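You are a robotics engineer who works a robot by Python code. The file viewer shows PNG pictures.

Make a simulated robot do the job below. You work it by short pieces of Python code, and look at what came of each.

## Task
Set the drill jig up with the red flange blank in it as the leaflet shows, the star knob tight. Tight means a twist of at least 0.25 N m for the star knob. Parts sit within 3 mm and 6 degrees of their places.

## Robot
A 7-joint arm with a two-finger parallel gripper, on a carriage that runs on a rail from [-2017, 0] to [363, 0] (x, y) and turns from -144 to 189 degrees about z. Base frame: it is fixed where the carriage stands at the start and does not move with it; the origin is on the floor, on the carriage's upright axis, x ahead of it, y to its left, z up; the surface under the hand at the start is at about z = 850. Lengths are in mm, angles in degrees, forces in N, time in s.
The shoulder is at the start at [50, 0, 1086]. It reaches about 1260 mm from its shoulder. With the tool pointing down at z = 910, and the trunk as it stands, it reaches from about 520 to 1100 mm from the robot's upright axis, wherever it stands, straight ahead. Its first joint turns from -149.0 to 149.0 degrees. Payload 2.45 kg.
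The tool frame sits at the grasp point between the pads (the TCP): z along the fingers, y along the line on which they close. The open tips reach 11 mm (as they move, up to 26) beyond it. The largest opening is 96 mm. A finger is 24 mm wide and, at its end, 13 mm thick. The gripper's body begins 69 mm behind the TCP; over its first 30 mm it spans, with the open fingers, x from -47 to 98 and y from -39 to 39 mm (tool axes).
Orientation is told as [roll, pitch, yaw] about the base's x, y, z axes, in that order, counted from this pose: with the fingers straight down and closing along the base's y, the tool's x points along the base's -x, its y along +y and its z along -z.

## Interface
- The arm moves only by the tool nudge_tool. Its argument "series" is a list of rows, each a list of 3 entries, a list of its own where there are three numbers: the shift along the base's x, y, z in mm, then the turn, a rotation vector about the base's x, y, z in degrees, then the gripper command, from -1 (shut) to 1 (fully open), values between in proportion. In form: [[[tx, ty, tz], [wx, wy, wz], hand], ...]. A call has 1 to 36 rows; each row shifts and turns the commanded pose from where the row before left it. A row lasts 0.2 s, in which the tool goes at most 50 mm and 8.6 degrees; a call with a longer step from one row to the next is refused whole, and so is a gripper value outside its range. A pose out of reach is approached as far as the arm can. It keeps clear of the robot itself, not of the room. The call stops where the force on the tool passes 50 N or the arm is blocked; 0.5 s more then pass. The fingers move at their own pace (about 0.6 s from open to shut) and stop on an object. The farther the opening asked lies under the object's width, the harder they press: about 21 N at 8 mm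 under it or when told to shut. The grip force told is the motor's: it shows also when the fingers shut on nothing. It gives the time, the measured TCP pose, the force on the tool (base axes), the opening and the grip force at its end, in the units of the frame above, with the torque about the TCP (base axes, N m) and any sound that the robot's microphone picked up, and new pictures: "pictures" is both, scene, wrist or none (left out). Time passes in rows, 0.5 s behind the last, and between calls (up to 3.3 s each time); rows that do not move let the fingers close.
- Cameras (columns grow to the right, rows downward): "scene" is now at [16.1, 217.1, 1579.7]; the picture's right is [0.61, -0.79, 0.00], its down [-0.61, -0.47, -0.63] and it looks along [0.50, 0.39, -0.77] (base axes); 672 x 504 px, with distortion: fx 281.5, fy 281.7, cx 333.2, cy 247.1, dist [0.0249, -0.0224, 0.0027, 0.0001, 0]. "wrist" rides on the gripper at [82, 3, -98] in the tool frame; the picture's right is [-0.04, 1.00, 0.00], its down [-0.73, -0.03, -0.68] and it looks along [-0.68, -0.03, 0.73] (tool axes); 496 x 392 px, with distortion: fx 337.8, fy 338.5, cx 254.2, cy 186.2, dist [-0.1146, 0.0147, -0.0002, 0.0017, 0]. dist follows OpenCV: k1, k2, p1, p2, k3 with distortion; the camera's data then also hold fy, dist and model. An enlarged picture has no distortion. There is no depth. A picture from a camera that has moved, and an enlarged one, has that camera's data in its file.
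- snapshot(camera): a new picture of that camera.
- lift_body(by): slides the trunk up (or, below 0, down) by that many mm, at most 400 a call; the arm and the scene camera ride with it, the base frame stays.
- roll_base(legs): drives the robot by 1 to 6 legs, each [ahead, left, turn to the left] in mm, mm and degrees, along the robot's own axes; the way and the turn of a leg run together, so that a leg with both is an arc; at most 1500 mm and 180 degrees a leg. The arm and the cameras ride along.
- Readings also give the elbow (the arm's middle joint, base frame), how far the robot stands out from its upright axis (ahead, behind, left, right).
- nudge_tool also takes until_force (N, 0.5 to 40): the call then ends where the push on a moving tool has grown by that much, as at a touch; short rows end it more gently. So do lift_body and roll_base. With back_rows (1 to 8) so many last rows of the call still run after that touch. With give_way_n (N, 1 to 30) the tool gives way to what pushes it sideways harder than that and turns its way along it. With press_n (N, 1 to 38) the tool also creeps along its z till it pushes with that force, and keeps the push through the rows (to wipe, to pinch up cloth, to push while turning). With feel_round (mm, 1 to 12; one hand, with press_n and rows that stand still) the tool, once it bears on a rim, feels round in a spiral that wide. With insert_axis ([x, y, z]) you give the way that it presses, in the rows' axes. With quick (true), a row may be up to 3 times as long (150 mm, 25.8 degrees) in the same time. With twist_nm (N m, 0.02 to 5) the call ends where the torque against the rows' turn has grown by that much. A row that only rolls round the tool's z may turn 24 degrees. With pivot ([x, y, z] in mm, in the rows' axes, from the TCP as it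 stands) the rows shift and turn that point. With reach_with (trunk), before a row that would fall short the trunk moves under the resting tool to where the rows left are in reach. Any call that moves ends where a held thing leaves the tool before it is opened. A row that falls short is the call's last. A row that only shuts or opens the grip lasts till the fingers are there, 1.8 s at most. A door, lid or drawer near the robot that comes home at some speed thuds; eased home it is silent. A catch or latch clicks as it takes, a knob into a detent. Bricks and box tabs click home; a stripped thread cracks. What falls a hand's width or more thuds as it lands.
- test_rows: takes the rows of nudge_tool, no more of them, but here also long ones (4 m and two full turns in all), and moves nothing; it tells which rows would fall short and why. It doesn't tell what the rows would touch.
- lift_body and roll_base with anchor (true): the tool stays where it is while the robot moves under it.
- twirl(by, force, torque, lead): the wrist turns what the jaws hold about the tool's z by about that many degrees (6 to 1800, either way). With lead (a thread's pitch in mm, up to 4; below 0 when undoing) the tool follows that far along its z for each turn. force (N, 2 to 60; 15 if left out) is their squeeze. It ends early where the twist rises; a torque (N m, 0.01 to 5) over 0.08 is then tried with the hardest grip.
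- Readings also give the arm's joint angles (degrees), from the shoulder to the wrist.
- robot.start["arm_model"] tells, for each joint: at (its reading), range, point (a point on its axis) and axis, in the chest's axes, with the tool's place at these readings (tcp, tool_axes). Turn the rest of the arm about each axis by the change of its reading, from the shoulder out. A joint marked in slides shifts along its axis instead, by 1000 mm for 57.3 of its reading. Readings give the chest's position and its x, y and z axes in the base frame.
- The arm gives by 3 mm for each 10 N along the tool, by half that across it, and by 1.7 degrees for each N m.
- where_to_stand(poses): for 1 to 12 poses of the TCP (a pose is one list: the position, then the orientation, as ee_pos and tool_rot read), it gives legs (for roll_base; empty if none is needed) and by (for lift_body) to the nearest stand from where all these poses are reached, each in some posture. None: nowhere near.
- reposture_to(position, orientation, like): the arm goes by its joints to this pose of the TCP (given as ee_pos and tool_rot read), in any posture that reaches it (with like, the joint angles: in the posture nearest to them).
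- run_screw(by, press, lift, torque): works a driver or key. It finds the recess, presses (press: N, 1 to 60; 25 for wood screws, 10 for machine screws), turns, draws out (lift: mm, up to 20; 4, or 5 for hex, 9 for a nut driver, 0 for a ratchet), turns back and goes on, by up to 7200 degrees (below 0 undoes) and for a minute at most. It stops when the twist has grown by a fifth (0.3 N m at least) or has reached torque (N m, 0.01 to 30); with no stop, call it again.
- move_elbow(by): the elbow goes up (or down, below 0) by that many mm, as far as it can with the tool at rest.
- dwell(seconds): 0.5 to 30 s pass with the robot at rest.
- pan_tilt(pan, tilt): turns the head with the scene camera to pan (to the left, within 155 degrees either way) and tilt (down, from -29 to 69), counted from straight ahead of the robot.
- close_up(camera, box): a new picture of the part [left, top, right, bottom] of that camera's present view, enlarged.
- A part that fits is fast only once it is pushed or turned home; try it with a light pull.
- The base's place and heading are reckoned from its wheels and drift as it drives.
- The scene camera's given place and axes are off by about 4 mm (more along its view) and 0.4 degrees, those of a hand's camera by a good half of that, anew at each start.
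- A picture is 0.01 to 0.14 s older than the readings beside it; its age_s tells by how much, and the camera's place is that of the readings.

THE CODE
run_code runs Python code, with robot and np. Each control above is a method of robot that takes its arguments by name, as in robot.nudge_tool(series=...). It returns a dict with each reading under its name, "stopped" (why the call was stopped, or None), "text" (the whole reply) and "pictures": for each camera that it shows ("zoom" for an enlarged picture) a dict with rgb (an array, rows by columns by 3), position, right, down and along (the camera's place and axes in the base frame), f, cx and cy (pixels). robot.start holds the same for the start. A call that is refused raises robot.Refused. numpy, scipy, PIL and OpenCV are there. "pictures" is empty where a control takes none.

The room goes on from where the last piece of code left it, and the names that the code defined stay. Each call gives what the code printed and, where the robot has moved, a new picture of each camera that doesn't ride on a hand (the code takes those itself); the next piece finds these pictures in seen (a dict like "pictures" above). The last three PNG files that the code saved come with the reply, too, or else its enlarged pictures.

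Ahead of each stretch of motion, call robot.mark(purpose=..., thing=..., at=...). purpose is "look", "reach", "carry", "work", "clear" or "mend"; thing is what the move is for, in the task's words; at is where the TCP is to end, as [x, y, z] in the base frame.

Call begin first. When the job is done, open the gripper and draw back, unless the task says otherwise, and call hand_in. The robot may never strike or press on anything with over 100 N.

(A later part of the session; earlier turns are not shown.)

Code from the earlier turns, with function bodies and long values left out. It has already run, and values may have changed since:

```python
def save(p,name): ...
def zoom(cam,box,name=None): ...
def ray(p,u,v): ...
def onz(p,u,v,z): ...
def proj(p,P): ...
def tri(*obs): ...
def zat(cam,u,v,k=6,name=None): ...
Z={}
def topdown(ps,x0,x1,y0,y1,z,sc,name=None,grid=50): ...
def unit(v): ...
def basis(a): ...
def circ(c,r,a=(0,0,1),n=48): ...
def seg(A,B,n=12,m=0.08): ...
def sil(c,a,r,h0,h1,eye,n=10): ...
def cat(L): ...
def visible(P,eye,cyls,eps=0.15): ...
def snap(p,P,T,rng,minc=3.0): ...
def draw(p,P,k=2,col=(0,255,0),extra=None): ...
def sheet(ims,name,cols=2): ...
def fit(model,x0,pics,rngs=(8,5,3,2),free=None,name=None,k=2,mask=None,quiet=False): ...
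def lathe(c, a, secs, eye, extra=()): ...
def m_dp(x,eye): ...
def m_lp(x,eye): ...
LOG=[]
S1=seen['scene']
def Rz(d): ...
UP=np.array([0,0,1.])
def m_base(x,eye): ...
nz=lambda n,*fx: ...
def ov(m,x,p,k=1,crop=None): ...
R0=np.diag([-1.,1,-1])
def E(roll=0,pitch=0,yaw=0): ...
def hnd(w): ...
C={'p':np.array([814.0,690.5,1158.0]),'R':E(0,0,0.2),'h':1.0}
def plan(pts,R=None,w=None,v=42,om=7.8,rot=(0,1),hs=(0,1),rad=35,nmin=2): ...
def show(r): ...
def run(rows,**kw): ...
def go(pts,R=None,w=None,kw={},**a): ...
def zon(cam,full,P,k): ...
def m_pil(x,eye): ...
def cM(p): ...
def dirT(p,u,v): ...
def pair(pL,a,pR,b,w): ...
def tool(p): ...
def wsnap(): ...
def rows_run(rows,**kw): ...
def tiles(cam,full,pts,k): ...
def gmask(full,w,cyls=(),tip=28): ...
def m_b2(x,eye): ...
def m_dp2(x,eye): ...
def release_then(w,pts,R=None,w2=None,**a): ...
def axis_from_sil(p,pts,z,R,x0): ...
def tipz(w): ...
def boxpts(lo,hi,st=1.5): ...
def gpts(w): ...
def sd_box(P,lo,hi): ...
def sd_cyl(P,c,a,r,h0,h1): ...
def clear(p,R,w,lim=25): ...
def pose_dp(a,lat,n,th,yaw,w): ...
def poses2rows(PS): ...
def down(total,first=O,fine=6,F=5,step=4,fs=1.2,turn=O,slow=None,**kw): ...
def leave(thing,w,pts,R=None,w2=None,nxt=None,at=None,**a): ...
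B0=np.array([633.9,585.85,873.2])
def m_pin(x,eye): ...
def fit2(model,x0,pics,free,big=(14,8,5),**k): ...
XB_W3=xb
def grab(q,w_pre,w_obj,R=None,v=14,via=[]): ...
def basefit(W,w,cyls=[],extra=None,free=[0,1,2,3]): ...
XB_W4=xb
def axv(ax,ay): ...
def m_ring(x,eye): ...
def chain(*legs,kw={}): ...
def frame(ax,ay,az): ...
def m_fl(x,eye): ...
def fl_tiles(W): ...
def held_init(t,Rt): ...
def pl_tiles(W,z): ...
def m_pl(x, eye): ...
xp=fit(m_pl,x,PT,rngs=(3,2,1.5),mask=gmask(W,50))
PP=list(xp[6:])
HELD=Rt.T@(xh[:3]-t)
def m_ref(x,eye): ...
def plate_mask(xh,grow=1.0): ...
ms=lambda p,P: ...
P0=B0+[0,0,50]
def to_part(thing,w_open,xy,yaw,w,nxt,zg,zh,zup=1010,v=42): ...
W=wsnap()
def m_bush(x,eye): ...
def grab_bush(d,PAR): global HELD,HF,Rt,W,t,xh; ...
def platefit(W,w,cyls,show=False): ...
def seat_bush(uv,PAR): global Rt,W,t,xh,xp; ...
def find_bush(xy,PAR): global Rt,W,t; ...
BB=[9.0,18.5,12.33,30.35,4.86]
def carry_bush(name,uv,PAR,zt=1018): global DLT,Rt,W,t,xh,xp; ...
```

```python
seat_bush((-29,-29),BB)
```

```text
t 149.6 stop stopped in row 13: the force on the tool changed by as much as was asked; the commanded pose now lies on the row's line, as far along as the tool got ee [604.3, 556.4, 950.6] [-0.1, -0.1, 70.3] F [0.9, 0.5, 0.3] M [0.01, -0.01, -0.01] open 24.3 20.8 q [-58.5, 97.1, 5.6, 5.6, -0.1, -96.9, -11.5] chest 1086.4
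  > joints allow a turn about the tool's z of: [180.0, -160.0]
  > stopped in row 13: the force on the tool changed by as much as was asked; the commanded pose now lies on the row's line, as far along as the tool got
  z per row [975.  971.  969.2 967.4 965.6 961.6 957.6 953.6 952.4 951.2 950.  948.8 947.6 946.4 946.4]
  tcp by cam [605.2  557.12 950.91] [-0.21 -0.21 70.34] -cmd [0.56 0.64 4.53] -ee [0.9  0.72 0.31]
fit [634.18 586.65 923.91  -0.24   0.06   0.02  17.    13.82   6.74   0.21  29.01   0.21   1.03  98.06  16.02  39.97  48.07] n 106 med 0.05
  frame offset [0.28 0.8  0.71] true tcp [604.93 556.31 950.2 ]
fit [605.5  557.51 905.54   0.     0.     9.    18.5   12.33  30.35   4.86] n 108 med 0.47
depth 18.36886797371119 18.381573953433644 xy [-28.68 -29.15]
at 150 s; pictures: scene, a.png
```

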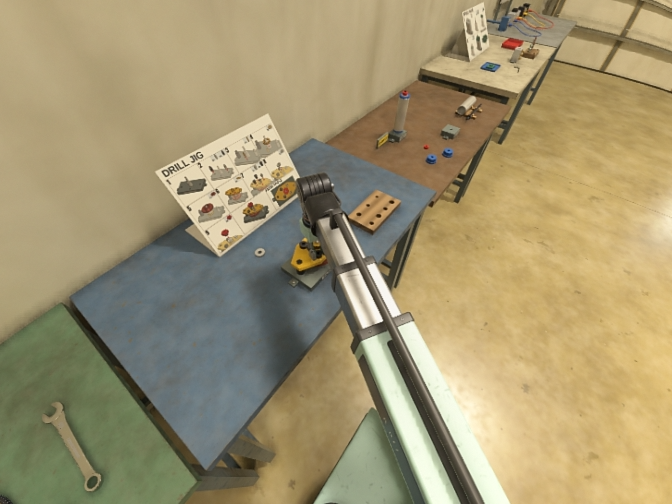

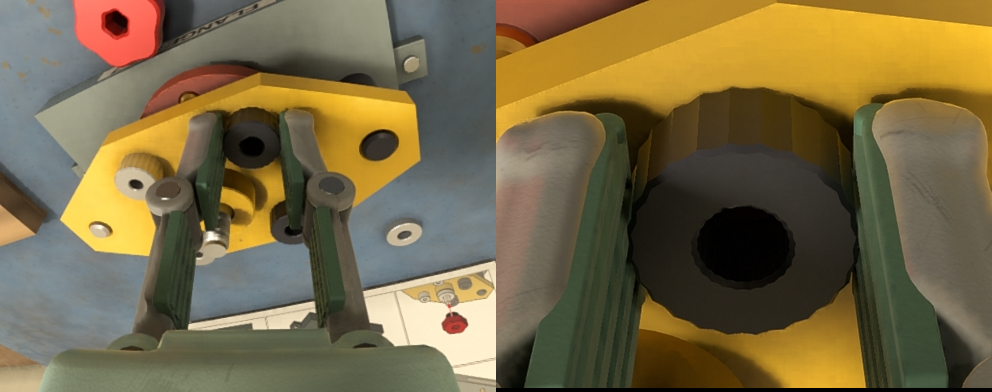

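```python
Z['w6_knob']=zat('wrist',120,45,3.5); W6=W; XP_W6=xp
r=to_part('second black drill bush',35,(535.5,750.5),90,48,'washer',879,900,zup=1008)
W=wsnap(); t,Rt=tool(W)
WP=[16,8,6.44,0.62]
p=zon('wrist',W,[535.3,750.5,856],4)
x=fit2(m_ring,[535.3,751,852,0,0,*WP],[p],[0,1],big=(24,16,10,6))
x_=fit(m_ring,x,[p],free=[0,1,2],rngs=(4,3,2))
print(x[:3]-t,x_[:3]-t)
sheet([W['rgb'],ov(m_ring,x_,p)],'a.png',2)
```

```text
t 150.2 stop None ee [604.4, 556.3, 950.6] [-0.1, -0.1, 70.3] F [0.1, -0.1, 0.3] M [-0.03, 0.01, 0.0] open 34.7 0.1 q [-58.5, 97.1, 5.6, 5.6, -0.1, -96.9, -11.5] chest 1086.4
  > mean force: [-0.32, 0.43, 0.17]
  > joints allow a turn about the tool's z of: [180.0, -160.0]
t 153.1 stop None ee [536.1, 749.2, 902.7] [-0.1, -0.3, 89.9] F [-0.3, -0.2, 0.0] M [0.02, -0.02, 0.03] open 48.6 0.0 q [-70.0, 92.3, 9.6, 9.6, 0.0, -92.0, -19.6] chest 1086.5
  > joints allow a turn about the tool's z of: [190.0, -150.0]
  rows 11 cmd [535.5 750.5 900. ] [ 0.  0. 90.]
  tcp by cam [535.97 750.02 902.37] [-0.21 -0.31 89.78] -cmd [ 0.47 -0.48  2.37] -ee [-0.13  0.82 -0.33]
fit [535.56 752.1  852.     0.     0.    16.     8.     6.44   0.62] n 269 med 0.49
fit [535.53 751.61 852.86   0.     0.    16.     8.     6.44   0.62] n 270 med 0.09
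[ -0.41   2.08 -50.37] [ -0.44   1.59 -49.51]
at 153 s; pictures: scene, a.png
```

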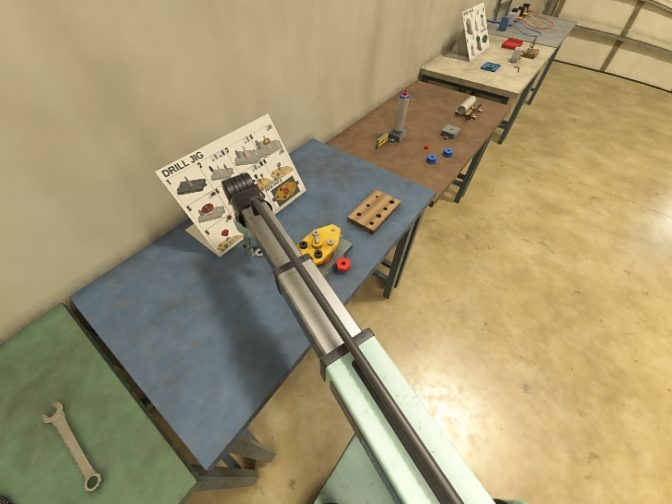

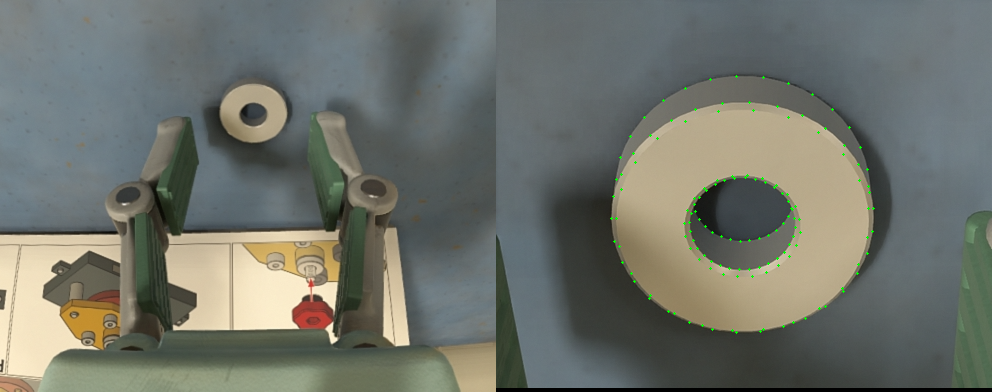

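```python
C['p']=np.array([535.6,749.5,901.5])
r=grab(C['p']+[-0.44,1.4,-22.3],40,32,v=10)
W=wsnap(); t,Rt=tool(W)
p=zon('wrist',W,t-[0,0,23],3.6)
xh=fit2(m_ring,[*(t-[0,0,27.2]),0,0,*WP],[p],[0,1,2,3,4],big=(14,8,5),mask=gmask(W,33))
xh=fit(m_ring,xh,[p],free=[0,1,2,3,4],rngs=(4,3,2),mask=gmask(W,33))
HELD=Rt.T@(xh[:3]-t); print('in tool',HELD)
sheet([W['rgb'],ov(m_ring,xh,p)],'a.png')
if abs(r['opening']-31.5)<1.5 and np.linalg.norm(HELD-[0,0,27.2])<2.2:
    q=B0+[0,0,87+7]-(C['R'].as_matrix()@R0)@HELD; x0,y0,_=C['p']
    robot.mark(purpose='carry',thing='washer',at=[float(q[0]),float(q[1]),964])
    go([[x0,y0,980],[*(q[:2]+unit([x0-q[0],y0-q[1]])*70),1020],[q[0],q[1],1020],q],rad=40,v=35)
    W=wsnap(); t,Rt=tool(W)
    p=zon('wrist',W,t-[0,0,25],3.6)
    xh=fit2(m_ring,[*(t+Rt@HELD),0,0,*WP],[p],[0,1,2,3,4],big=(5,),mask=gmask(W,33))
    xp,TT=platefit(W,32,[(xh[:3],UP,16,0,8)])
    print('offset',xp[:3]-xh[:3])
    sheet([W['rgb'],ov(m_ring,xh,p),ov(m_pl,xp,TT[1])],'a.png',3)
```

```text
t 155.0 stop None ee [535.0, 752.4, 879.9] [0.1, -0.2, 89.9] F [1.0, -0.5, -0.2] M [0.01, -0.02, -0.01] open 31.7 20.1 q [-70.1, 90.7, 9.7, 9.7, 0.1, -90.6, -19.5] chest 1086.5
  > mean force: [0.18, 0.09, 0.36]
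  > joints allow a turn about the tool's z of: [190.0, -150.0]
  tcp by cam [537.07 752.94 879.39] [ 0.09 -0.21 89.85] -cmd [1.91 2.04 0.19] -ee [ 2.07  0.54 -0.51]
fit [537.09 751.23 851.88   0.03   0.04  16.     8.     6.44   0.62] n 256 med 0.09
fit [537.09 751.23 851.88   0.03   0.04  16.     8.     6.44   0.62] n 256 med 0.09
in tool [ 1.81 -0.07 27.5 ]
t 157.9 stop None ee [634.0, 588.1, 995.1] [0.2, -0.2, 89.9] F [0.2, -0.3, -0.8] M [-0.03, 0.0, 0.03] open 31.7 20.1 q [-57.7, 100.2, 7.0, 7.0, 0.2, -100.2, -31.9] chest 1086.5
  > joints allow a turn about the tool's z of: [200.0, -140.0]
  rows 12 cmd [633.83 587.66 994.7 ] [ 0.  0. 90.]
  tcp by cam [634.72 587.41 993.77] [ 0.05 -0.19 89.78] -cmd [ 0.89 -0.25 -0.93] -ee [ 0.72 -0.69 -1.33]
fit [634.78 585.66 966.3   -0.09   0.03  16.     8.     6.44   0.62] n 257 med 0.1
fit [633.62 586.27 923.08  -0.13  -0.12  -0.07  17.    13.82   6.74   0.21  29.01   0.21   1.03  98.06  16.02  39.97  48.07] n 140 med 0.09
  frame offset [-0.28  0.42 -0.12] true tcp [635.   586.99 993.89]
offset [ -1.16   0.61 -43.23]
at 158 s; pictures: scene, a.png
```

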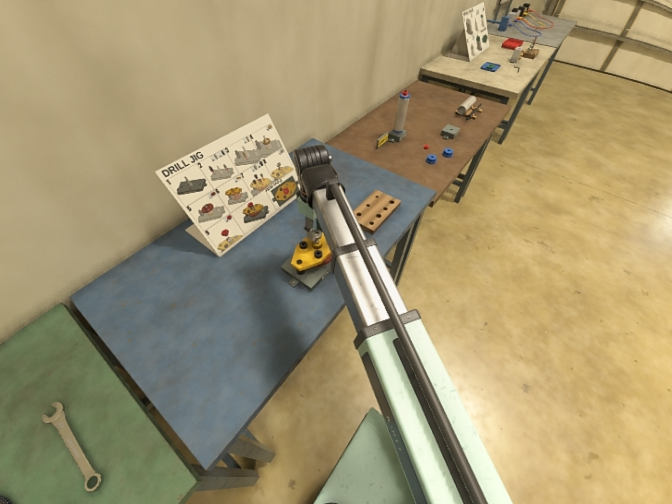

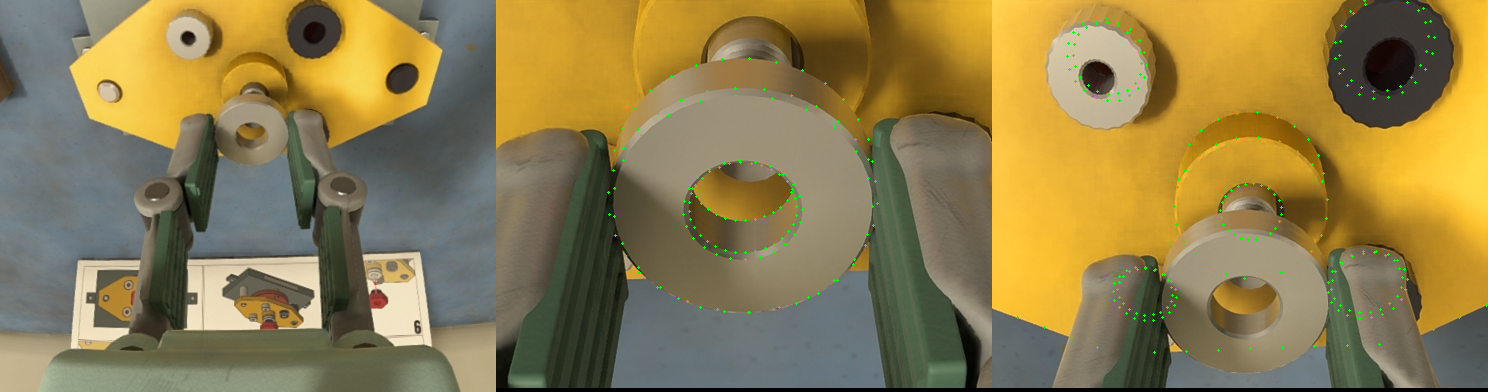

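```python
C['p']=t-(xp[:3]-P0)
r=down(33.5,[-1.2,0.55,-2],fine=7,slow=(5,11),F=5)
W=wsnap(); t,Rt=tool(W)
p=zon('wrist',W,t-[0,0,20],3.6)
xh=fit2(m_ring,[*(t+Rt@HELD),0,0,*WP],[p],[0,1,2,3,4],big=(5,),mask=gmask(W,33,[(B0,UP,7,0,88)]))
xp,TT=platefit(W,32,[(xh[:3],UP,16,0,8)])
print('offset',xp[:3]-xh[:3])
sheet([W['rgb'],ov(m_ring,xh,p),Z['thread']['rgb']],'a.png',3)
sheet([Z[k]['rgb'] for k in ('w4_knob','w6_knob')],'b.png')
```

```text
t 161.3 stop stopped in row 15: the force on the tool changed by as much as was asked; the commanded pose now lies on the row's line, as far along as the tool got ee [633.7, 587.5, 965.1] [0.1, -0.1, 89.9] F [1.8, -2.5, 0.2] M [-0.03, -0.07, 0.0] open 31.7 20.9 q [-57.8, 97.8, 6.8, 6.9, 0.1, -97.9, -31.8] chest 1086.4
  > joints allow a turn about the tool's z of: [200.0, -140.0]
  > stopped in row 15: the force on the tool changed by as much as was asked; the commanded pose now lies on the row's line, as far along as the tool got
  z per row [991.9 987.9 986.1 984.3 982.5 978.5 974.5 970.5 967.4 966.2 965.  963.8 962.6 961.4 960.4]
  tcp by cam [633.44 588.35 965.34] [ 0.08 -0.03 89.87] -cmd [-0.36  0.8   4.94] -ee [-0.26  0.85  0.24]
fit [633.48 586.5  937.98  -0.02   0.03  16.     8.     6.44   0.62] n 96 med 0.08
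fit [633.52 586.32 923.8    0.     0.02   0.06  17.    13.82   6.74   0.21  29.01   0.21   1.03  98.06  16.02  39.97  48.07] n 140 med 0.07
  frame offset [-0.38  0.47  0.6 ] true tcp [633.82 587.87 964.74]
offset [  0.04  -0.17 -14.17]
at 161 s; pictures: scene, a.png, b.png
```

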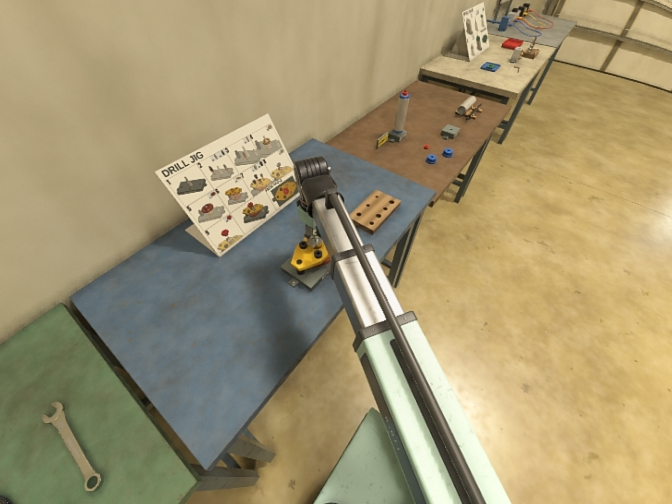

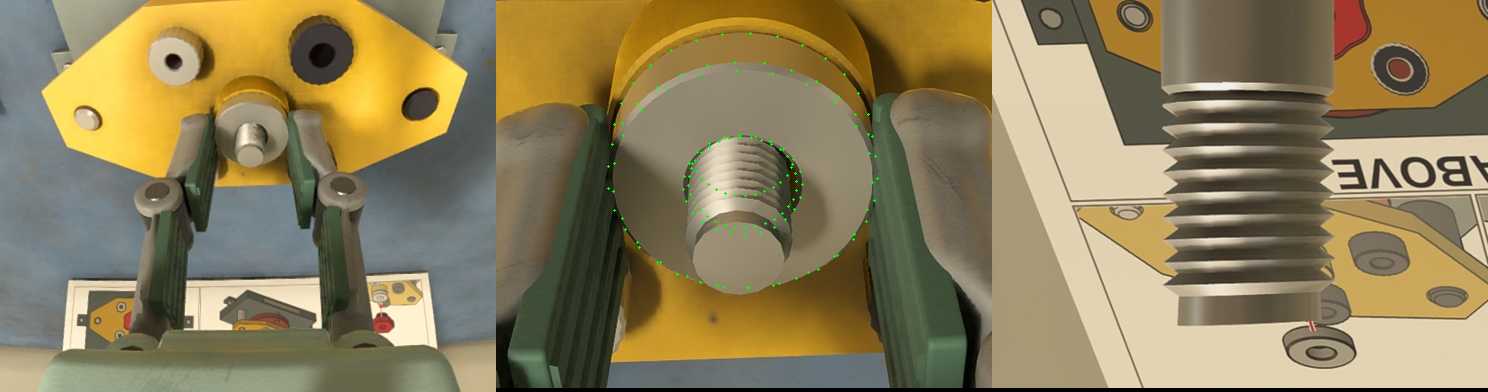

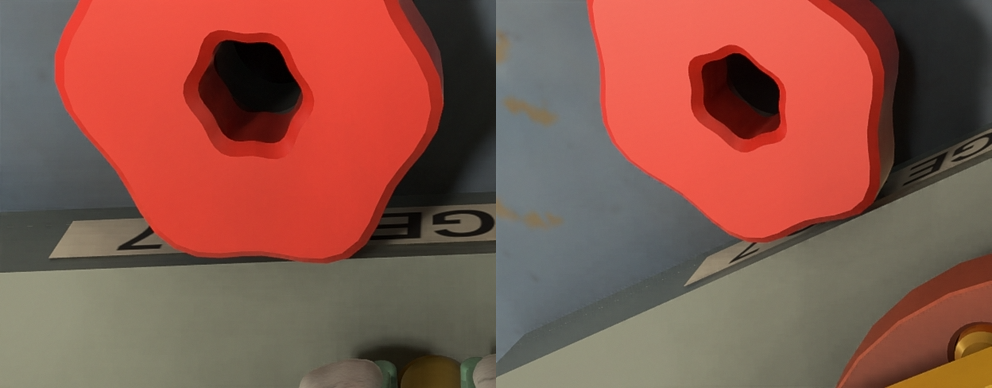

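```python
def shifted(p,off): q=dict(p); q['position']=p['position']-np.array(off); return q
KP=[shifted(Z['w3_knob'],XB_W3[:3]-B0),shifted(Z['w4_knob'],XB_W4[:3]-B0),shifted(Z['w6_knob'],XP_W6[:3]-P0),shifted(Z['w_knob'],[0.75,-0.82,-1.7])]
c,e=tri((KP[0],272,222),(KP[1],249,94),(KP[2],242,98),(KP[3],237,231)); print(c,e)
for uv in [(60,75),(436,112),(345,255),(165,245)]:
    q=onz(KP[1],*uv,c[2])-c; print(np.linalg.norm(q),np.degrees(np.arctan2(q[1],q[0])))
def star(c,F,R,Am,n=90):
    th=np.linspace(0,2*np.pi,n,endpoint=False); r=R+Am*np.cos(6*th); dr=-6*Am*np.sin(6*th)
    P=np.stack([r*np.cos(th),r*np.sin(th),0*th],1); T=np.stack([dr*np.cos(th)-r*np.sin(th),dr*np.sin(th)+r*np.cos(th),0*th],1)
    return c+P@F.T,(T/np.linalg.norm(T,axis=1)[:,None])@F.T
def m_knob(x,eye):
    # origin on the knob's top face
    cx,cy,cz,ax,ay,az,R,Am,ch,T,ri,ai=x; c=np.array([cx,cy,cz]); F=frame(ax,ay,az); a=F[:,2]
    L=[star(c,F,R-ch,Am*(R-ch)/R),star(c-a*ch,F,R,Am),star(c-a*(T-ch),F,R,Am),star(c,F,ri+ch,ai*(ri+ch)/ri,48),star(c-a*ch,F,ri,ai,48)]
    return (*cat(L),[(c,a,R-Am,-T+ch,-ch,ri+ai+.3),(c,a,R-Am-ch,-ch-1,0,ri+ai+ch+.5)])
xk=fit(m_knob,[*c,0,0,-3,23.5,1.5,1.5,14,6.5,0.4],KP,free=[0,1,2,5,6,7,8,9,10,11],rngs=(10,8,5,3,2))
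sheet([ov(m_knob,xk,q) for q in KP],'a.png')
```

```text
[654.32 500.06 879.18] [0.04, 0.27, 0.25, 0.15]
22.07458835391662 -8.190990233781713
22.8248206206912 172.77740626393057
22.715450824512114 115.09636143939272
23.09064008712865 52.02392541284266
fit [654.38 500.1  879.34   0.     0.    -5.55  22.19   1.33   1.45  13.99   5.92   0.35] n 1072 med 0.39
at 161 s; pictures: a.png
```

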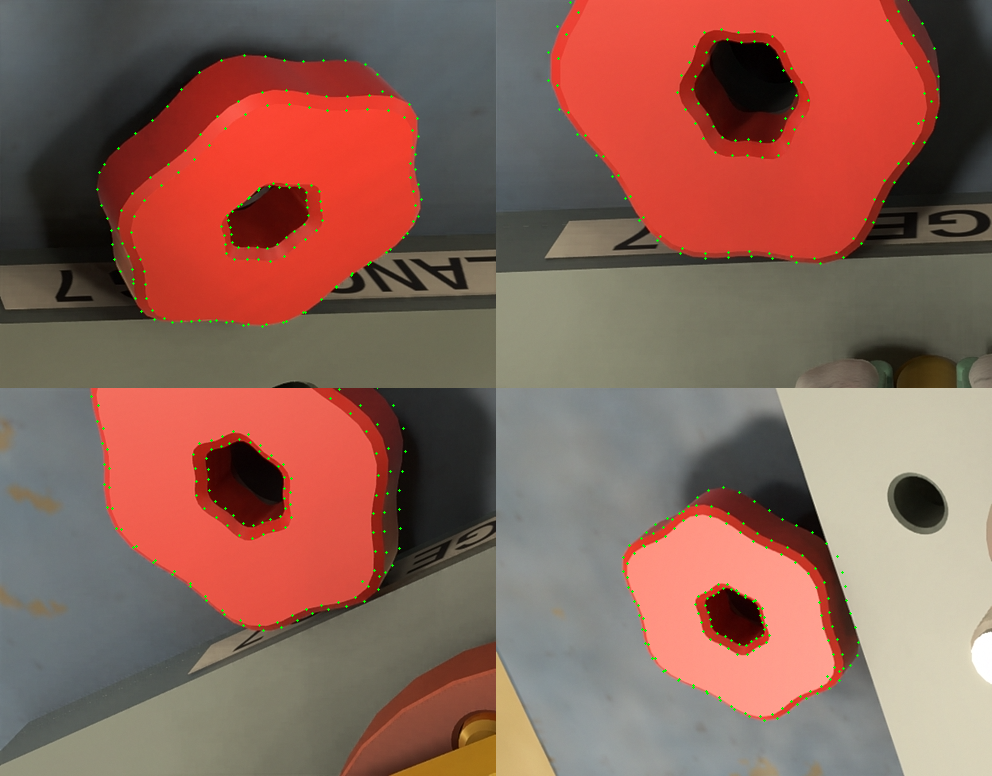

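```python
KPAR=list(xk[6:]); C['p']=np.array([633.8,587.6,964.6])
r=to_part('washer',44,(654.4,500.1),84.45,60,'star knob',891,917,zup=1008)
W=wsnap(); t,Rt=tool(W)
p=zon('wrist',W,xk[:3]-[0,0,4],2.6)
x=fit2(m_knob,xk,[p],[0,1,2,5],big=(20,14,9,5),mask=gmask(W,60))
x=fit(m_knob,x,[p],free=[0,1,2,5],rngs=(4,3,2),mask=gmask(W,60))
print(x[:3]-t)
sheet([W['rgb'],ov(m_knob,x,p)],'a.png',2)
```

```text
t 162.0 stop None ee [633.9, 588.2, 964.9] [0.1, -0.1, 89.9] F [0.0, 0.8, -0.7] M [-0.06, 0.0, -0.02] open 43.5 0.0 q [-57.9, 97.8, 6.8, 6.9, 0.1, -97.9, -31.7] chest 1086.4
  > mean force: [1.07, -0.89, 0.06]
  > joints allow a turn about the tool's z of: [200.0, -140.0]
t 164.2 stop None ee [653.2, 501.8, 918.0] [-0.1, 0.1, 84.7] F [0.6, -0.1, 0.6] M [0.0, -0.02, 0.02] open 60.7 0.3 q [-52.1, 94.3, 5.0, 5.1, -0.1, -94.4, -32.4] chest 1086.5
  > joints allow a turn about the tool's z of: [200.0, -140.0]
  rows 8 cmd [654.4 500.1 917. ] [ 0.    0.   84.45]
  tcp by cam [655.43 502.57 917.96] [-0.13  0.04 84.66] -cmd [1.03 2.47 0.96] -ee [ 2.23  0.77 -0.04]
fit [655.59 501.17 879.44   0.     0.    -5.62  22.19   1.33   1.45  13.99   5.92   0.35] n 308 med 0.15
fit [655.59 501.17 879.44   0.     0.    -5.62  22.19   1.33   1.45  13.99   5.92   0.35] n 308 med 0.15
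[  0.16  -1.4  -38.52]
at 164 s; pictures: scene, a.png
```

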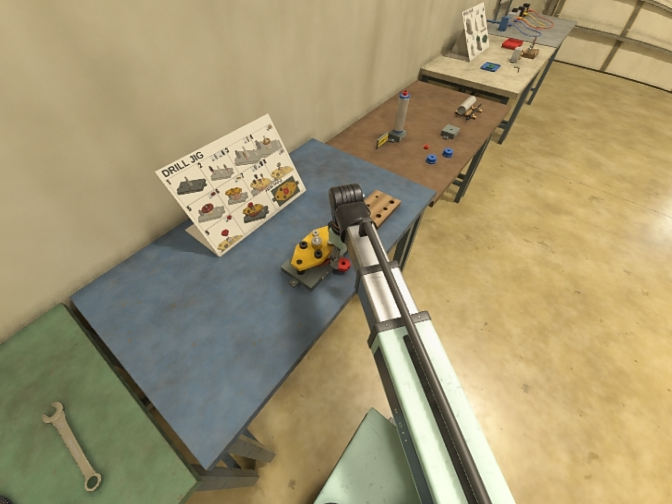

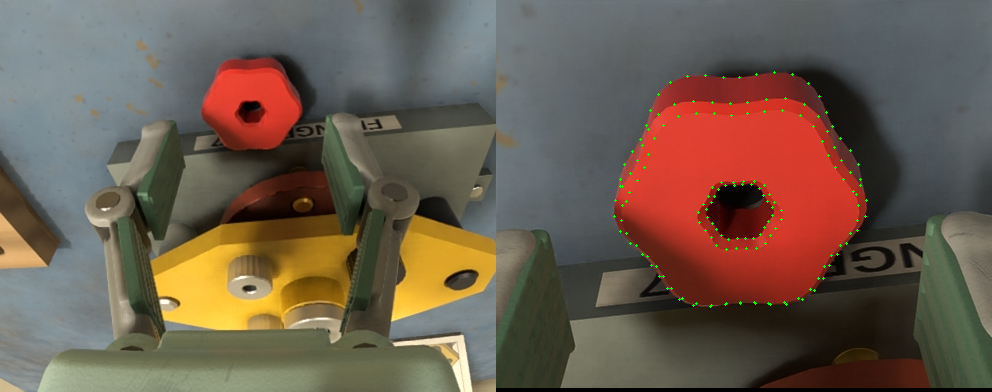

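```python
C['p']=t-(x[:3]-xk[:3])
r=grab(C['p']+[0.16,-1.4,-30.3],55,47,v=11)
W=wsnap(); t,Rt=tool(W)
p=zon('wrist',W,t-[0,0,12],2.2)
xh=fit2(m_knob,[*(t-[0,0,8.2]),0,0,-5.6,*KPAR],[p],[0,1,2,5],big=(14,9,5),mask=gmask(W,47))
xh=fit(m_knob,xh,[p],free=[0,1,2,3,4,5],rngs=(4,3,2),mask=gmask(W,47))
HELD=Rt.T@(xh[:3]-t); HF=Rt.T@frame(*xh[3:6]); print('in tool',HELD,HF[:,2]*57.3)
sheet([W['rgb'],ov(m_knob,xh,p)],'a.png',2)
```

```text
t 166.7 stop None ee [653.3, 500.0, 887.1] [-0.1, 0.1, 84.7] F [0.6, -0.6, -0.6] M [-0.01, 0.0, 0.04] open 46.9 20.2 q [-52.1, 91.6, 4.9, 4.9, -0.1, -91.7, -32.4] chest 1086.5
  > mean force: [-0.15, -0.23, 0.2]
  > joints allow a turn about the tool's z of: [200.0, -140.0]
  tcp by cam [654.54 500.53 886.99] [-0.17  0.01 84.77] -cmd [ 0.17  0.42 -0.57] -ee [ 1.24  0.53 -0.11]
fit [654.75 501.09 878.6    0.     0.    -5.56  22.19   1.33   1.45  13.99   5.92   0.35] n 286 med 0.15
fit [654.75 501.11 878.56  -0.04  -0.06  -5.57  22.19   1.33   1.45  13.99   5.92   0.35] n 288 med 0.15
in tool [-0.6  -0.13  8.43] [  0.07  -0.14 -57.3 ]
at 167 s; pictures: scene, a.png
```

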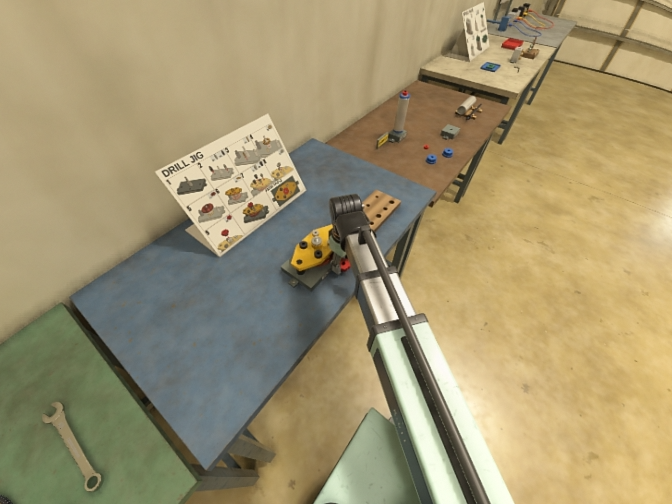

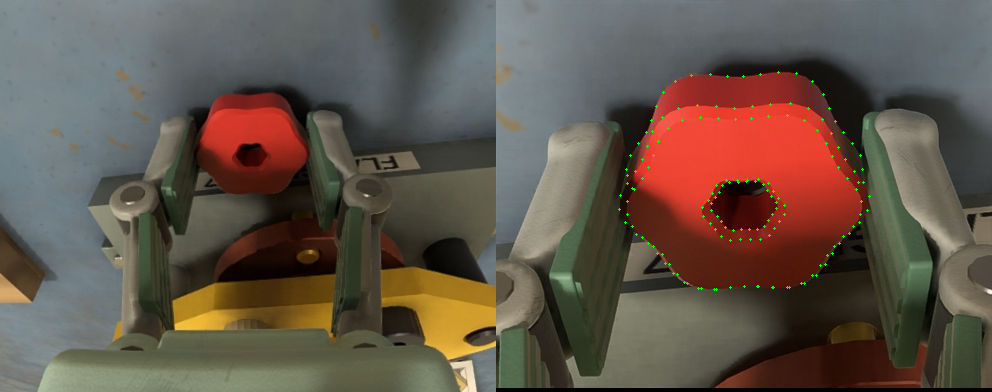

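```python
Rk=E(0,0,215); HB=HELD+[0,0,27.8]
q=B0+[0,0,87+7]-(Rk.as_matrix()@R0)@HB; x0,y0,_=C['p']
robot.mark(purpose='carry',thing='star knob',at=[float(q[0]),float(q[1]),993])
r=go([[x0,y0-2,1030],[q[0],q[1],1030],q],Rk,rad=40,v=30,om=8.4,rot=(0.2,1.0))
W=wsnap(); t,Rt=tool(W)
p=zon('wrist',W,t-[0,0,12],2.2)
xh=fit(m_knob,[*held_init(t,Rt),*KPAR],[p],free=[0,1,2,3,4,5],rngs=(6,4,3,2),mask=gmask(W,47))
xp,TT=platefit(W,47,[(xh[:3],UP,23.5,-14,0),(xh[:3],UP,14,-28,0),(P0,UP,16,14,22)])
print('in tool',Rt.T@(xh[:3]-t),'offset',xp[:3]+frame(*xp[3:6])@[0,0,37]-(xh[:3]-frame(*xh[3:6])@[0,0,27.8]))
sheet([W['rgb'],ov(m_knob,xh,p),ov(m_pl,xp,TT[1])],'a.png',3)
```

```text
t 171.3 stop None ee [634.6, 587.1, 1003.7] [-0.3, -0.1, -144.9] F [0.5, -0.2, -0.9] M [0.02, -0.04, -0.03] open 46.9 20.3 q [-57.6, 100.9, 7.0, 7.0, 0.2, -100.9, -157.3] chest 1086.5
  > joints allow a turn about the tool's z of: [330.0, -10.0]
  rows 20 cmd [ 634.47  586.09 1003.43] [   0.    0. -145.]
  tcp by cam [ 633.42  587.37 1003.36] [  -0.28   -0.17 -144.86] -cmd [-1.05  1.28 -0.07] -ee [-1.18  0.27 -0.34]
fit [632.67 587.06 994.7    0.3    0.02 124.86  22.19   1.33   1.45  13.99   5.92   0.35] n 289 med 0.22
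fit [631.12 585.77 923.41   0.13   0.     0.03  17.    13.82   6.74   0.21  29.01   0.21   1.03  98.06  16.02  39.97  48.07] n 82 med 0.04
  frame offset [-2.78 -0.08  0.21] true tcp [ 636.2   587.45 1003.15]
in tool [-0.76 -0.14  8.67] offset [-1.32 -1.28 -6.49]
at 171 s; pictures: scene, a.png
```

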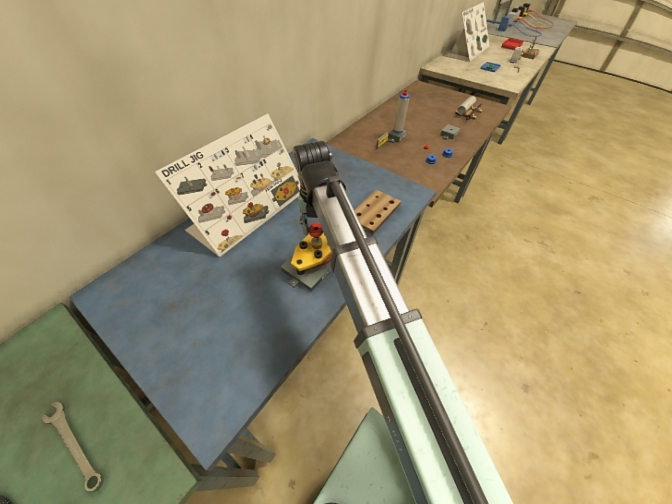

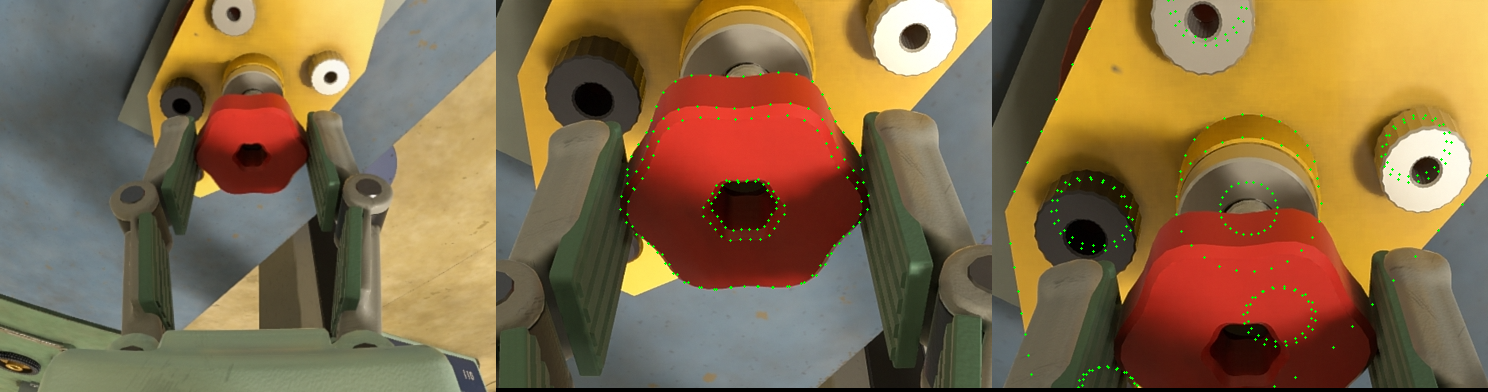

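```python
s=zon('scene',S1,[634,590,945],8)
xps=fit2(m_pl,[632.7,590.4,923.3,0,0,0.05,*PP],[s],[0,1,2,5],big=(6,),mask=lambda p,P:(proj(p,P)[:,0]<430)&((np.abs(P[:,0]-632.7)>45)|(np.abs(P[:,1]-590.4)>45))&(np.linalg.norm(P[:,:2]-[553,590],axis=1)>12))
xks=fit2(m_knob,[634,591.7,xps[2]+(xh[2]-xp[2]),0,0,xh[5],*KPAR],[s],[0,1,5],big=(8,5))
print(xps[:3]-xks[:3])
sheet([ov(m_knob,xks,s),ov(m_pl,xps,s)],'a.png')
```

```text
fit [632.37 590.77 923.     0.     0.     0.35  17.    13.82   6.74   0.21  29.01   0.21   1.03  98.06  16.02  39.97  48.07] n 75 med 0.13
fit [634.11 592.16 994.29   0.     0.   124.75  22.19   1.33   1.45  13.99   5.92   0.35] n 288 med 0.24
[ -1.74  -1.39 -71.29]
at 171 s; pictures: a.png
```

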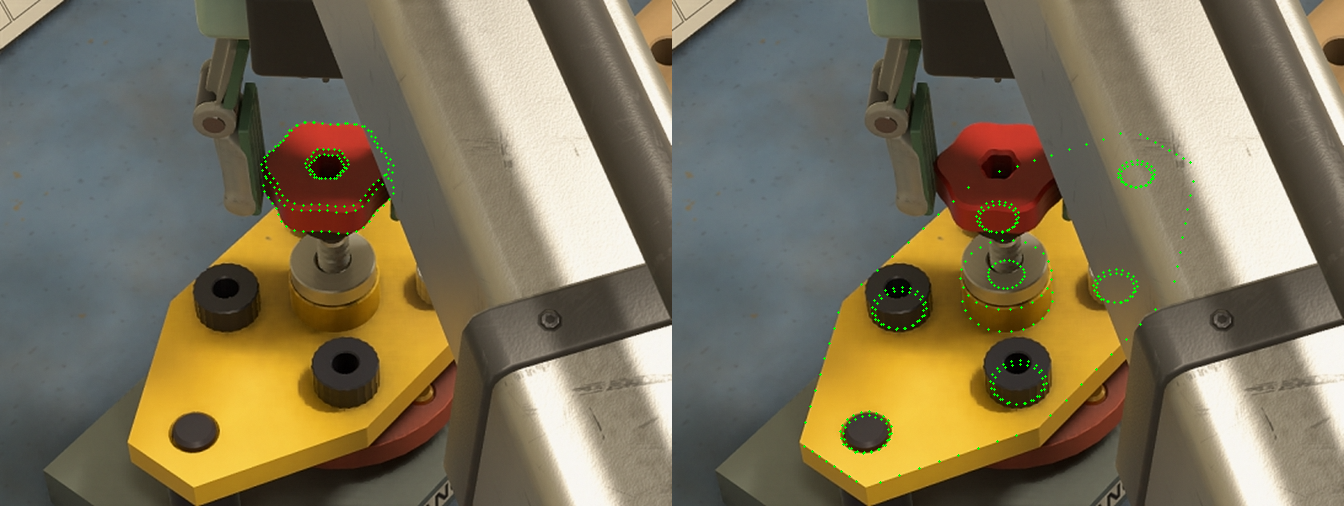

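```python
C['p']=t-(xp[:3]-P0)
r=down(15,[-1.45,-1.3,-2],fine=11,F=4)
def knob_state(w=47,held=True,guess=None):
    global W,t,Rt,xh,xp
    W=wsnap(); t,Rt=tool(W)
    p=zon('wrist',W,t-[0,0,12],2.2)
    xh=fit(m_knob,[*held_init(t,Rt),*KPAR],[p],free=[0,1,2,3,4,5],rngs=(8,6,4,3,2),mask=gmask(W,w))
    xp,TT=platefit(W,w,[(xh[:3],UP,23.5,-14,0),(xh[:3],UP,14,-28,0),(P0,UP,16,14,22)])
    print('in tool',Rt.T@(xh[:3]-t),'knob top over plate',xh[:3]-xp[:3],'gap to washer',xh[2]-xp[2]-28-22)
    s=zon('scene',S1,[634,590,945],8)
    sheet([W['rgb'],ov(m_knob,xh,p),s['rgb'][60:452,90:586]],'a.png',3)
knob_state()
```

```text
t 173.8 stop None ee [632.2, 584.5, 988.4] [-0.1, 0.0, -145.0] F [0.2, -0.7, -2.8] M [-0.03, -0.05, 0.01] open 46.9 20.4 q [-57.7, 99.8, 6.8, 6.9, 0.1, -99.9, -157.1] chest 1086.4
  > joints allow a turn about the tool's z of: [330.0, -10.0]
  z per row [1001.1  999.1  997.9  996.7  995.5  994.3  993.1  991.9  990.7  989.5  988.3  988.1]
  tcp by cam [632.6  586.96 988.88] [  -0.14   -0.19 -145.03] -cmd [-2.15  0.81  0.73] -ee [0.4  2.46 0.48]
fit [631.82 586.62 980.12   0.07   0.04 124.64  22.19   1.33   1.45  13.99   5.92   0.35] n 290 med 0.2
fit [631.6  586.85 923.62   0.08   0.09  -0.03  17.    13.82   6.74   0.21  29.01   0.21   1.03  98.06  16.02  39.97  48.07] n 82 med 0.05
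  frame offset [-2.3   1.    0.42] true tcp [634.9  585.95 988.46]
in tool [-0.8  -0.15  8.77] knob top over plate [ 0.22 -0.23 56.49] gap to washer 6.494993945574265
at 174 s; pictures: scene, a.png
```

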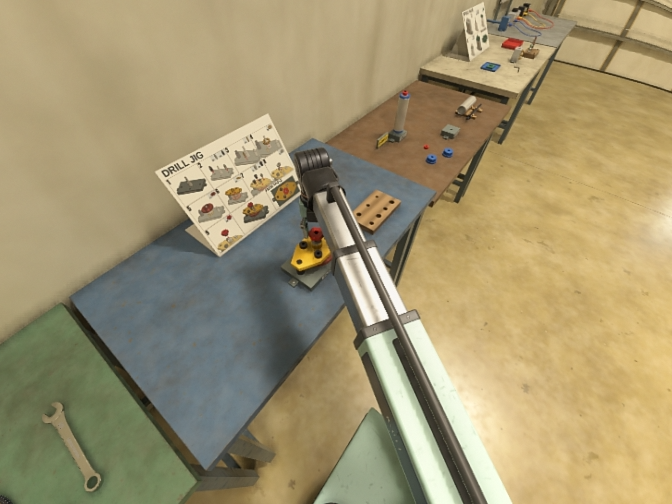

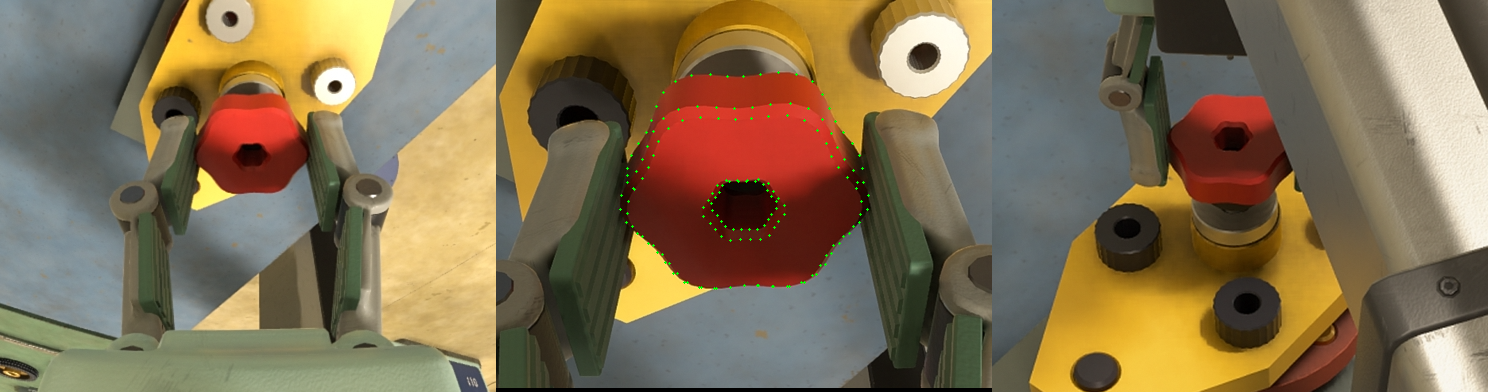

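```python
C['p'][2]=988.3
r=down(7,fine=7,fs=0.9,F=4)
knob_state()
```

```text
t 175.0 stop stopped in row 4: the force on the tool changed by as much as was asked; the commanded pose now lies on the row's line, as far along as the tool got ee [632.2, 584.5, 988.4] [0.0, 0.0, -145.0] F [1.6, -2.6, 0.2] M [-0.01, -0.05, 0.02] open 46.9 20.2 q [-57.7, 99.8, 6.9, 6.9, 0.1, -99.8, -157.1] chest 1086.4
  > joints allow a turn about the tool's z of: [330.0, -10.0]
  > stopped in row 4: the force on the tool changed by as much as was asked; the commanded pose now lies on the row's line, as far along as the tool got
  z per row [987.4 986.5 985.6 984.7 983.8 982.9 982.  981.3]
  tcp by cam [632.6  587.03 988.92] [  -0.09   -0.15 -145.04] -cmd [-2.14  0.89  7.62] -ee [0.4  2.53 0.52]
fit [631.86 586.68 980.17  -0.02   0.11 124.63  22.19   1.33   1.45  13.99   5.92   0.35] n 287 med 0.2
fit [631.62 586.92 923.66   0.09   0.14  -0.03  17.    13.82   6.74   0.21  29.01   0.21   1.03  98.06  16.02  39.97  48.07] n 81 med 0.05
  frame offset [-2.28  1.07  0.46] true tcp [634.88 585.97 988.46]
in tool [-0.79 -0.12  8.75] knob top over plate [ 0.24 -0.24 56.51] gap to washer 6.5090732173162
at 175 s; pictures: scene, a.png
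```

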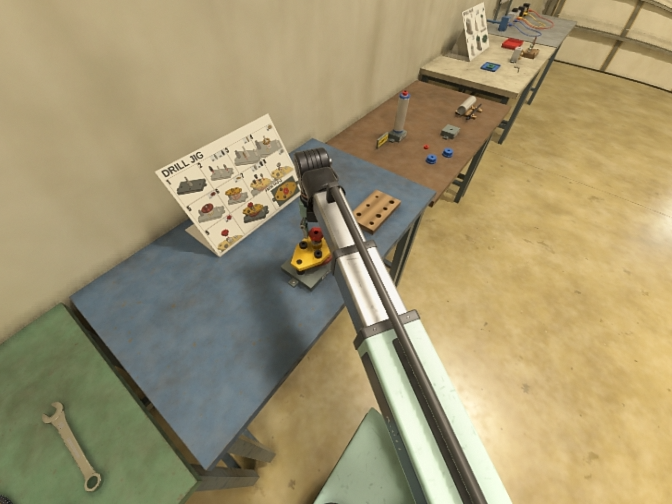

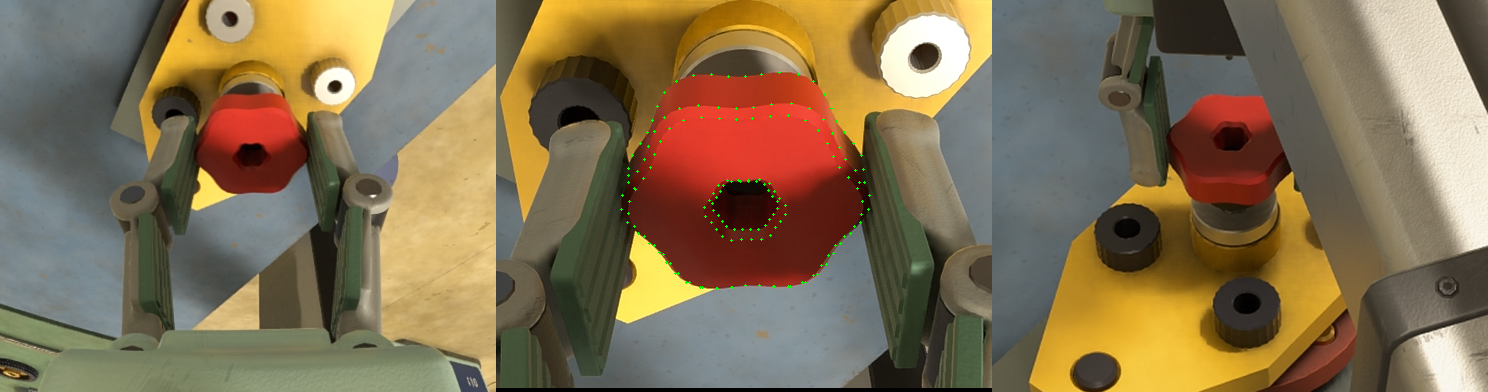

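```python
C['p'][2]=988.3
robot.mark(purpose='work',thing='star knob',at=[634,586,982])
r=robot.twirl(by=360,force=20,lead=1.75); LOG.append(r); show(r)
def sync(r): C['p']=np.array(r['ee_pos'],float); C['R']=E(*r['tool_rot']); C['h']=hnd(r['opening'])
sync(r)
def knob_free(w,zg):
    global W,t,Rt,xh,xp
    W=wsnap(); t,Rt=tool(W)
    xp,TT=platefit(W,w,[(P0+[0,0,zg],UP,24,-14,0),(P0+[0,0,zg],UP,14,-28,0),(P0,UP,16,14,22)])
    p=zon('wrist',W,t-[0,0,12],2.2); best=None
    for az in range(0,60,10):
        x=fit(m_knob,[*(xp[:3]+[0,0,zg]),0,0,az,*KPAR],[p],free=[0,1,2,5],rngs=(10,6,4,3),mask=gmask(W,w),quiet=True)
        P,T,cy=m_knob(x,p['position']); q,n,ok=snap(p,P,T,3); sc=(ok&(np.abs(((proj(p,P)-q)*n).sum(1))<0.6)&visible(P,p['position'],cy)).sum()
        if best is None or sc>best[0]: best=(sc,x)
    xh=fit(m_knob,best[1],[p],free=[0,1,2,3,4,5],rngs=(3,2),mask=gmask(W,w))
    print('in tool',Rt.T@(xh[:3]-t),'knob-tcp',xh[:3]-t,'knob top over plate',xh[:3]-xp[:3],'gap to washer',xh[2]-xp[2]-50,'az',xh[5]%60)
    s=zon('scene',S1,[634,590,945],8)
    sheet([W['rgb'],ov(m_knob,xh,p),s['rgb'][60:452,90:586]],'a.png',3)
knob_free(r['opening'],55)
```

```text
t 187.3 stop None ee [634.1, 585.1, 986.8] [0.1, 0.0, 35.3] F [0.2, 0.2, -0.3] M [0.02, -0.03, 0.0] open 69.8 0.1 q [-57.6, 99.7, 6.9, 6.9, 0.1, -99.5, 22.6] chest 1086.5
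  > mean force: [0.09, 0.07, -0.26]
  > fingers rolled: 360.0
  > strokes: 3
  tcp by cam [635.03 584.81 985.74] [ 0.06 -0.17 35.3 ] -cmd [ 0.93 -0.29 -1.06] -ee [ 0.93 -0.29 -1.06]
fit [635.32 585.37 922.06  -0.1    0.04   0.05  17.    13.82   6.74   0.21  29.01   0.21   1.03  98.06  16.02  39.97  48.07] n 105 med 0.04
  frame offset [ 1.42 -0.48 -1.14] true tcp [633.62 585.3  986.89]
fit [635.95 585.42 976.76  -0.19  -0.1    5.07  22.19   1.33   1.45  13.99   5.92   0.35] n 312 med 0.19
in tool [-1.08 -0.04  8.98] knob-tcp [ 0.92  0.61 -8.98] knob top over plate [ 0.63  0.06 54.71] gap to washer 4.705771394969702 az 5.068584377977424
at 187 s; pictures: scene, a.png
```

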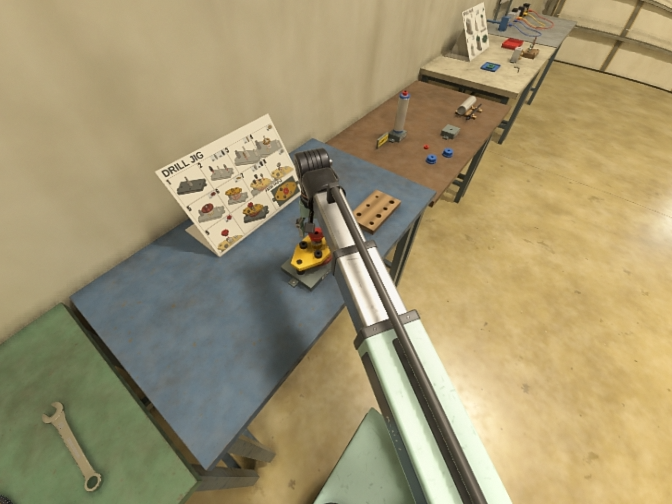

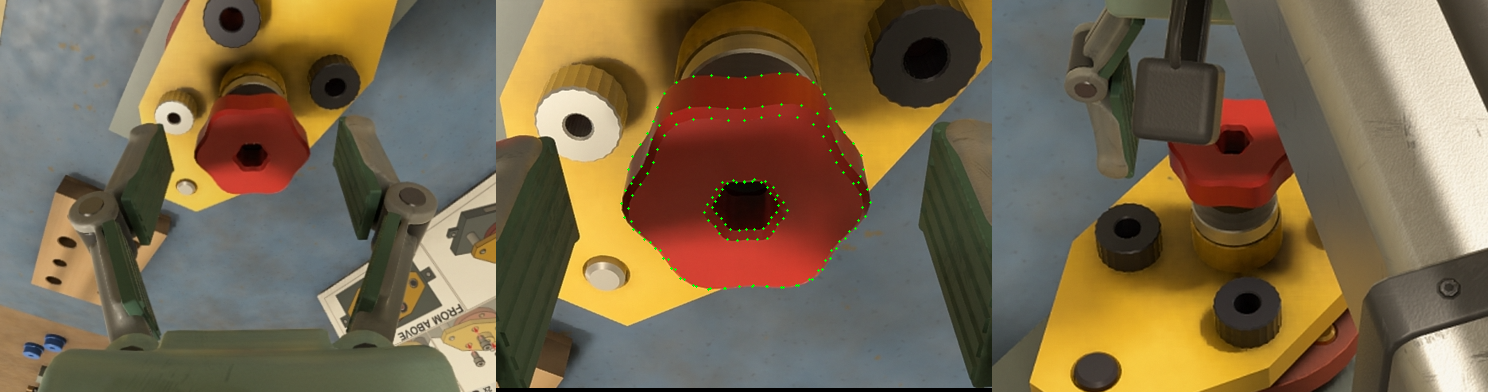

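```python
r=robot.twirl(by=1320,force=20,lead=1.75,torque=0.45); LOG.append(r); show(r); sync(r)
knob_free(r['opening'],50)
```

```text
t 237.8 stop the twist at the wrist rose to the torque asked for ee [633.4, 585.6, 984.0] [-0.4, -0.4, 64.5] F [-0.4, 0.1, -1.0] M [-0.01, -0.01, -0.03] open 69.8 0.0 q [-57.8, 99.4, 6.8, 6.8, -0.4, -98.9, -6.4] chest 1086.5
  > mean force: [-0.16, -0.13, 0.28]
  > fingers rolled: 1110.0
  > strokes: 9
  > stopped: the twist at the wrist rose to the torque asked for
  tcp by cam [634.49 587.27 983.53] [-0.38 -0.55 64.5 ] -cmd [ 1.09  1.67 -0.47] -ee [ 1.09  1.67 -0.47]
fit [634.63 588.07 923.33  -0.07  -0.01   0.14  17.    13.82   6.74   0.21  29.01   0.21   1.03  98.06  16.02  39.97  48.07] n 99 med 0.05
  frame offset [0.73 2.22 0.13] true tcp [633.76 585.06 983.4 ]
fit [635.25 588.12 972.71   0.04  -0.08 -11.13  22.19   1.33   1.45  13.99   5.92   0.35] n 318 med 0.2
in tool [-0.98 -0.25 10.83] knob-tcp [  0.76   0.84 -10.82] knob top over plate [ 0.62  0.05 49.38] gap to washer -0.6168455624133458 az 48.86817885007356
at 238 s; pictures: scene, a.png
```

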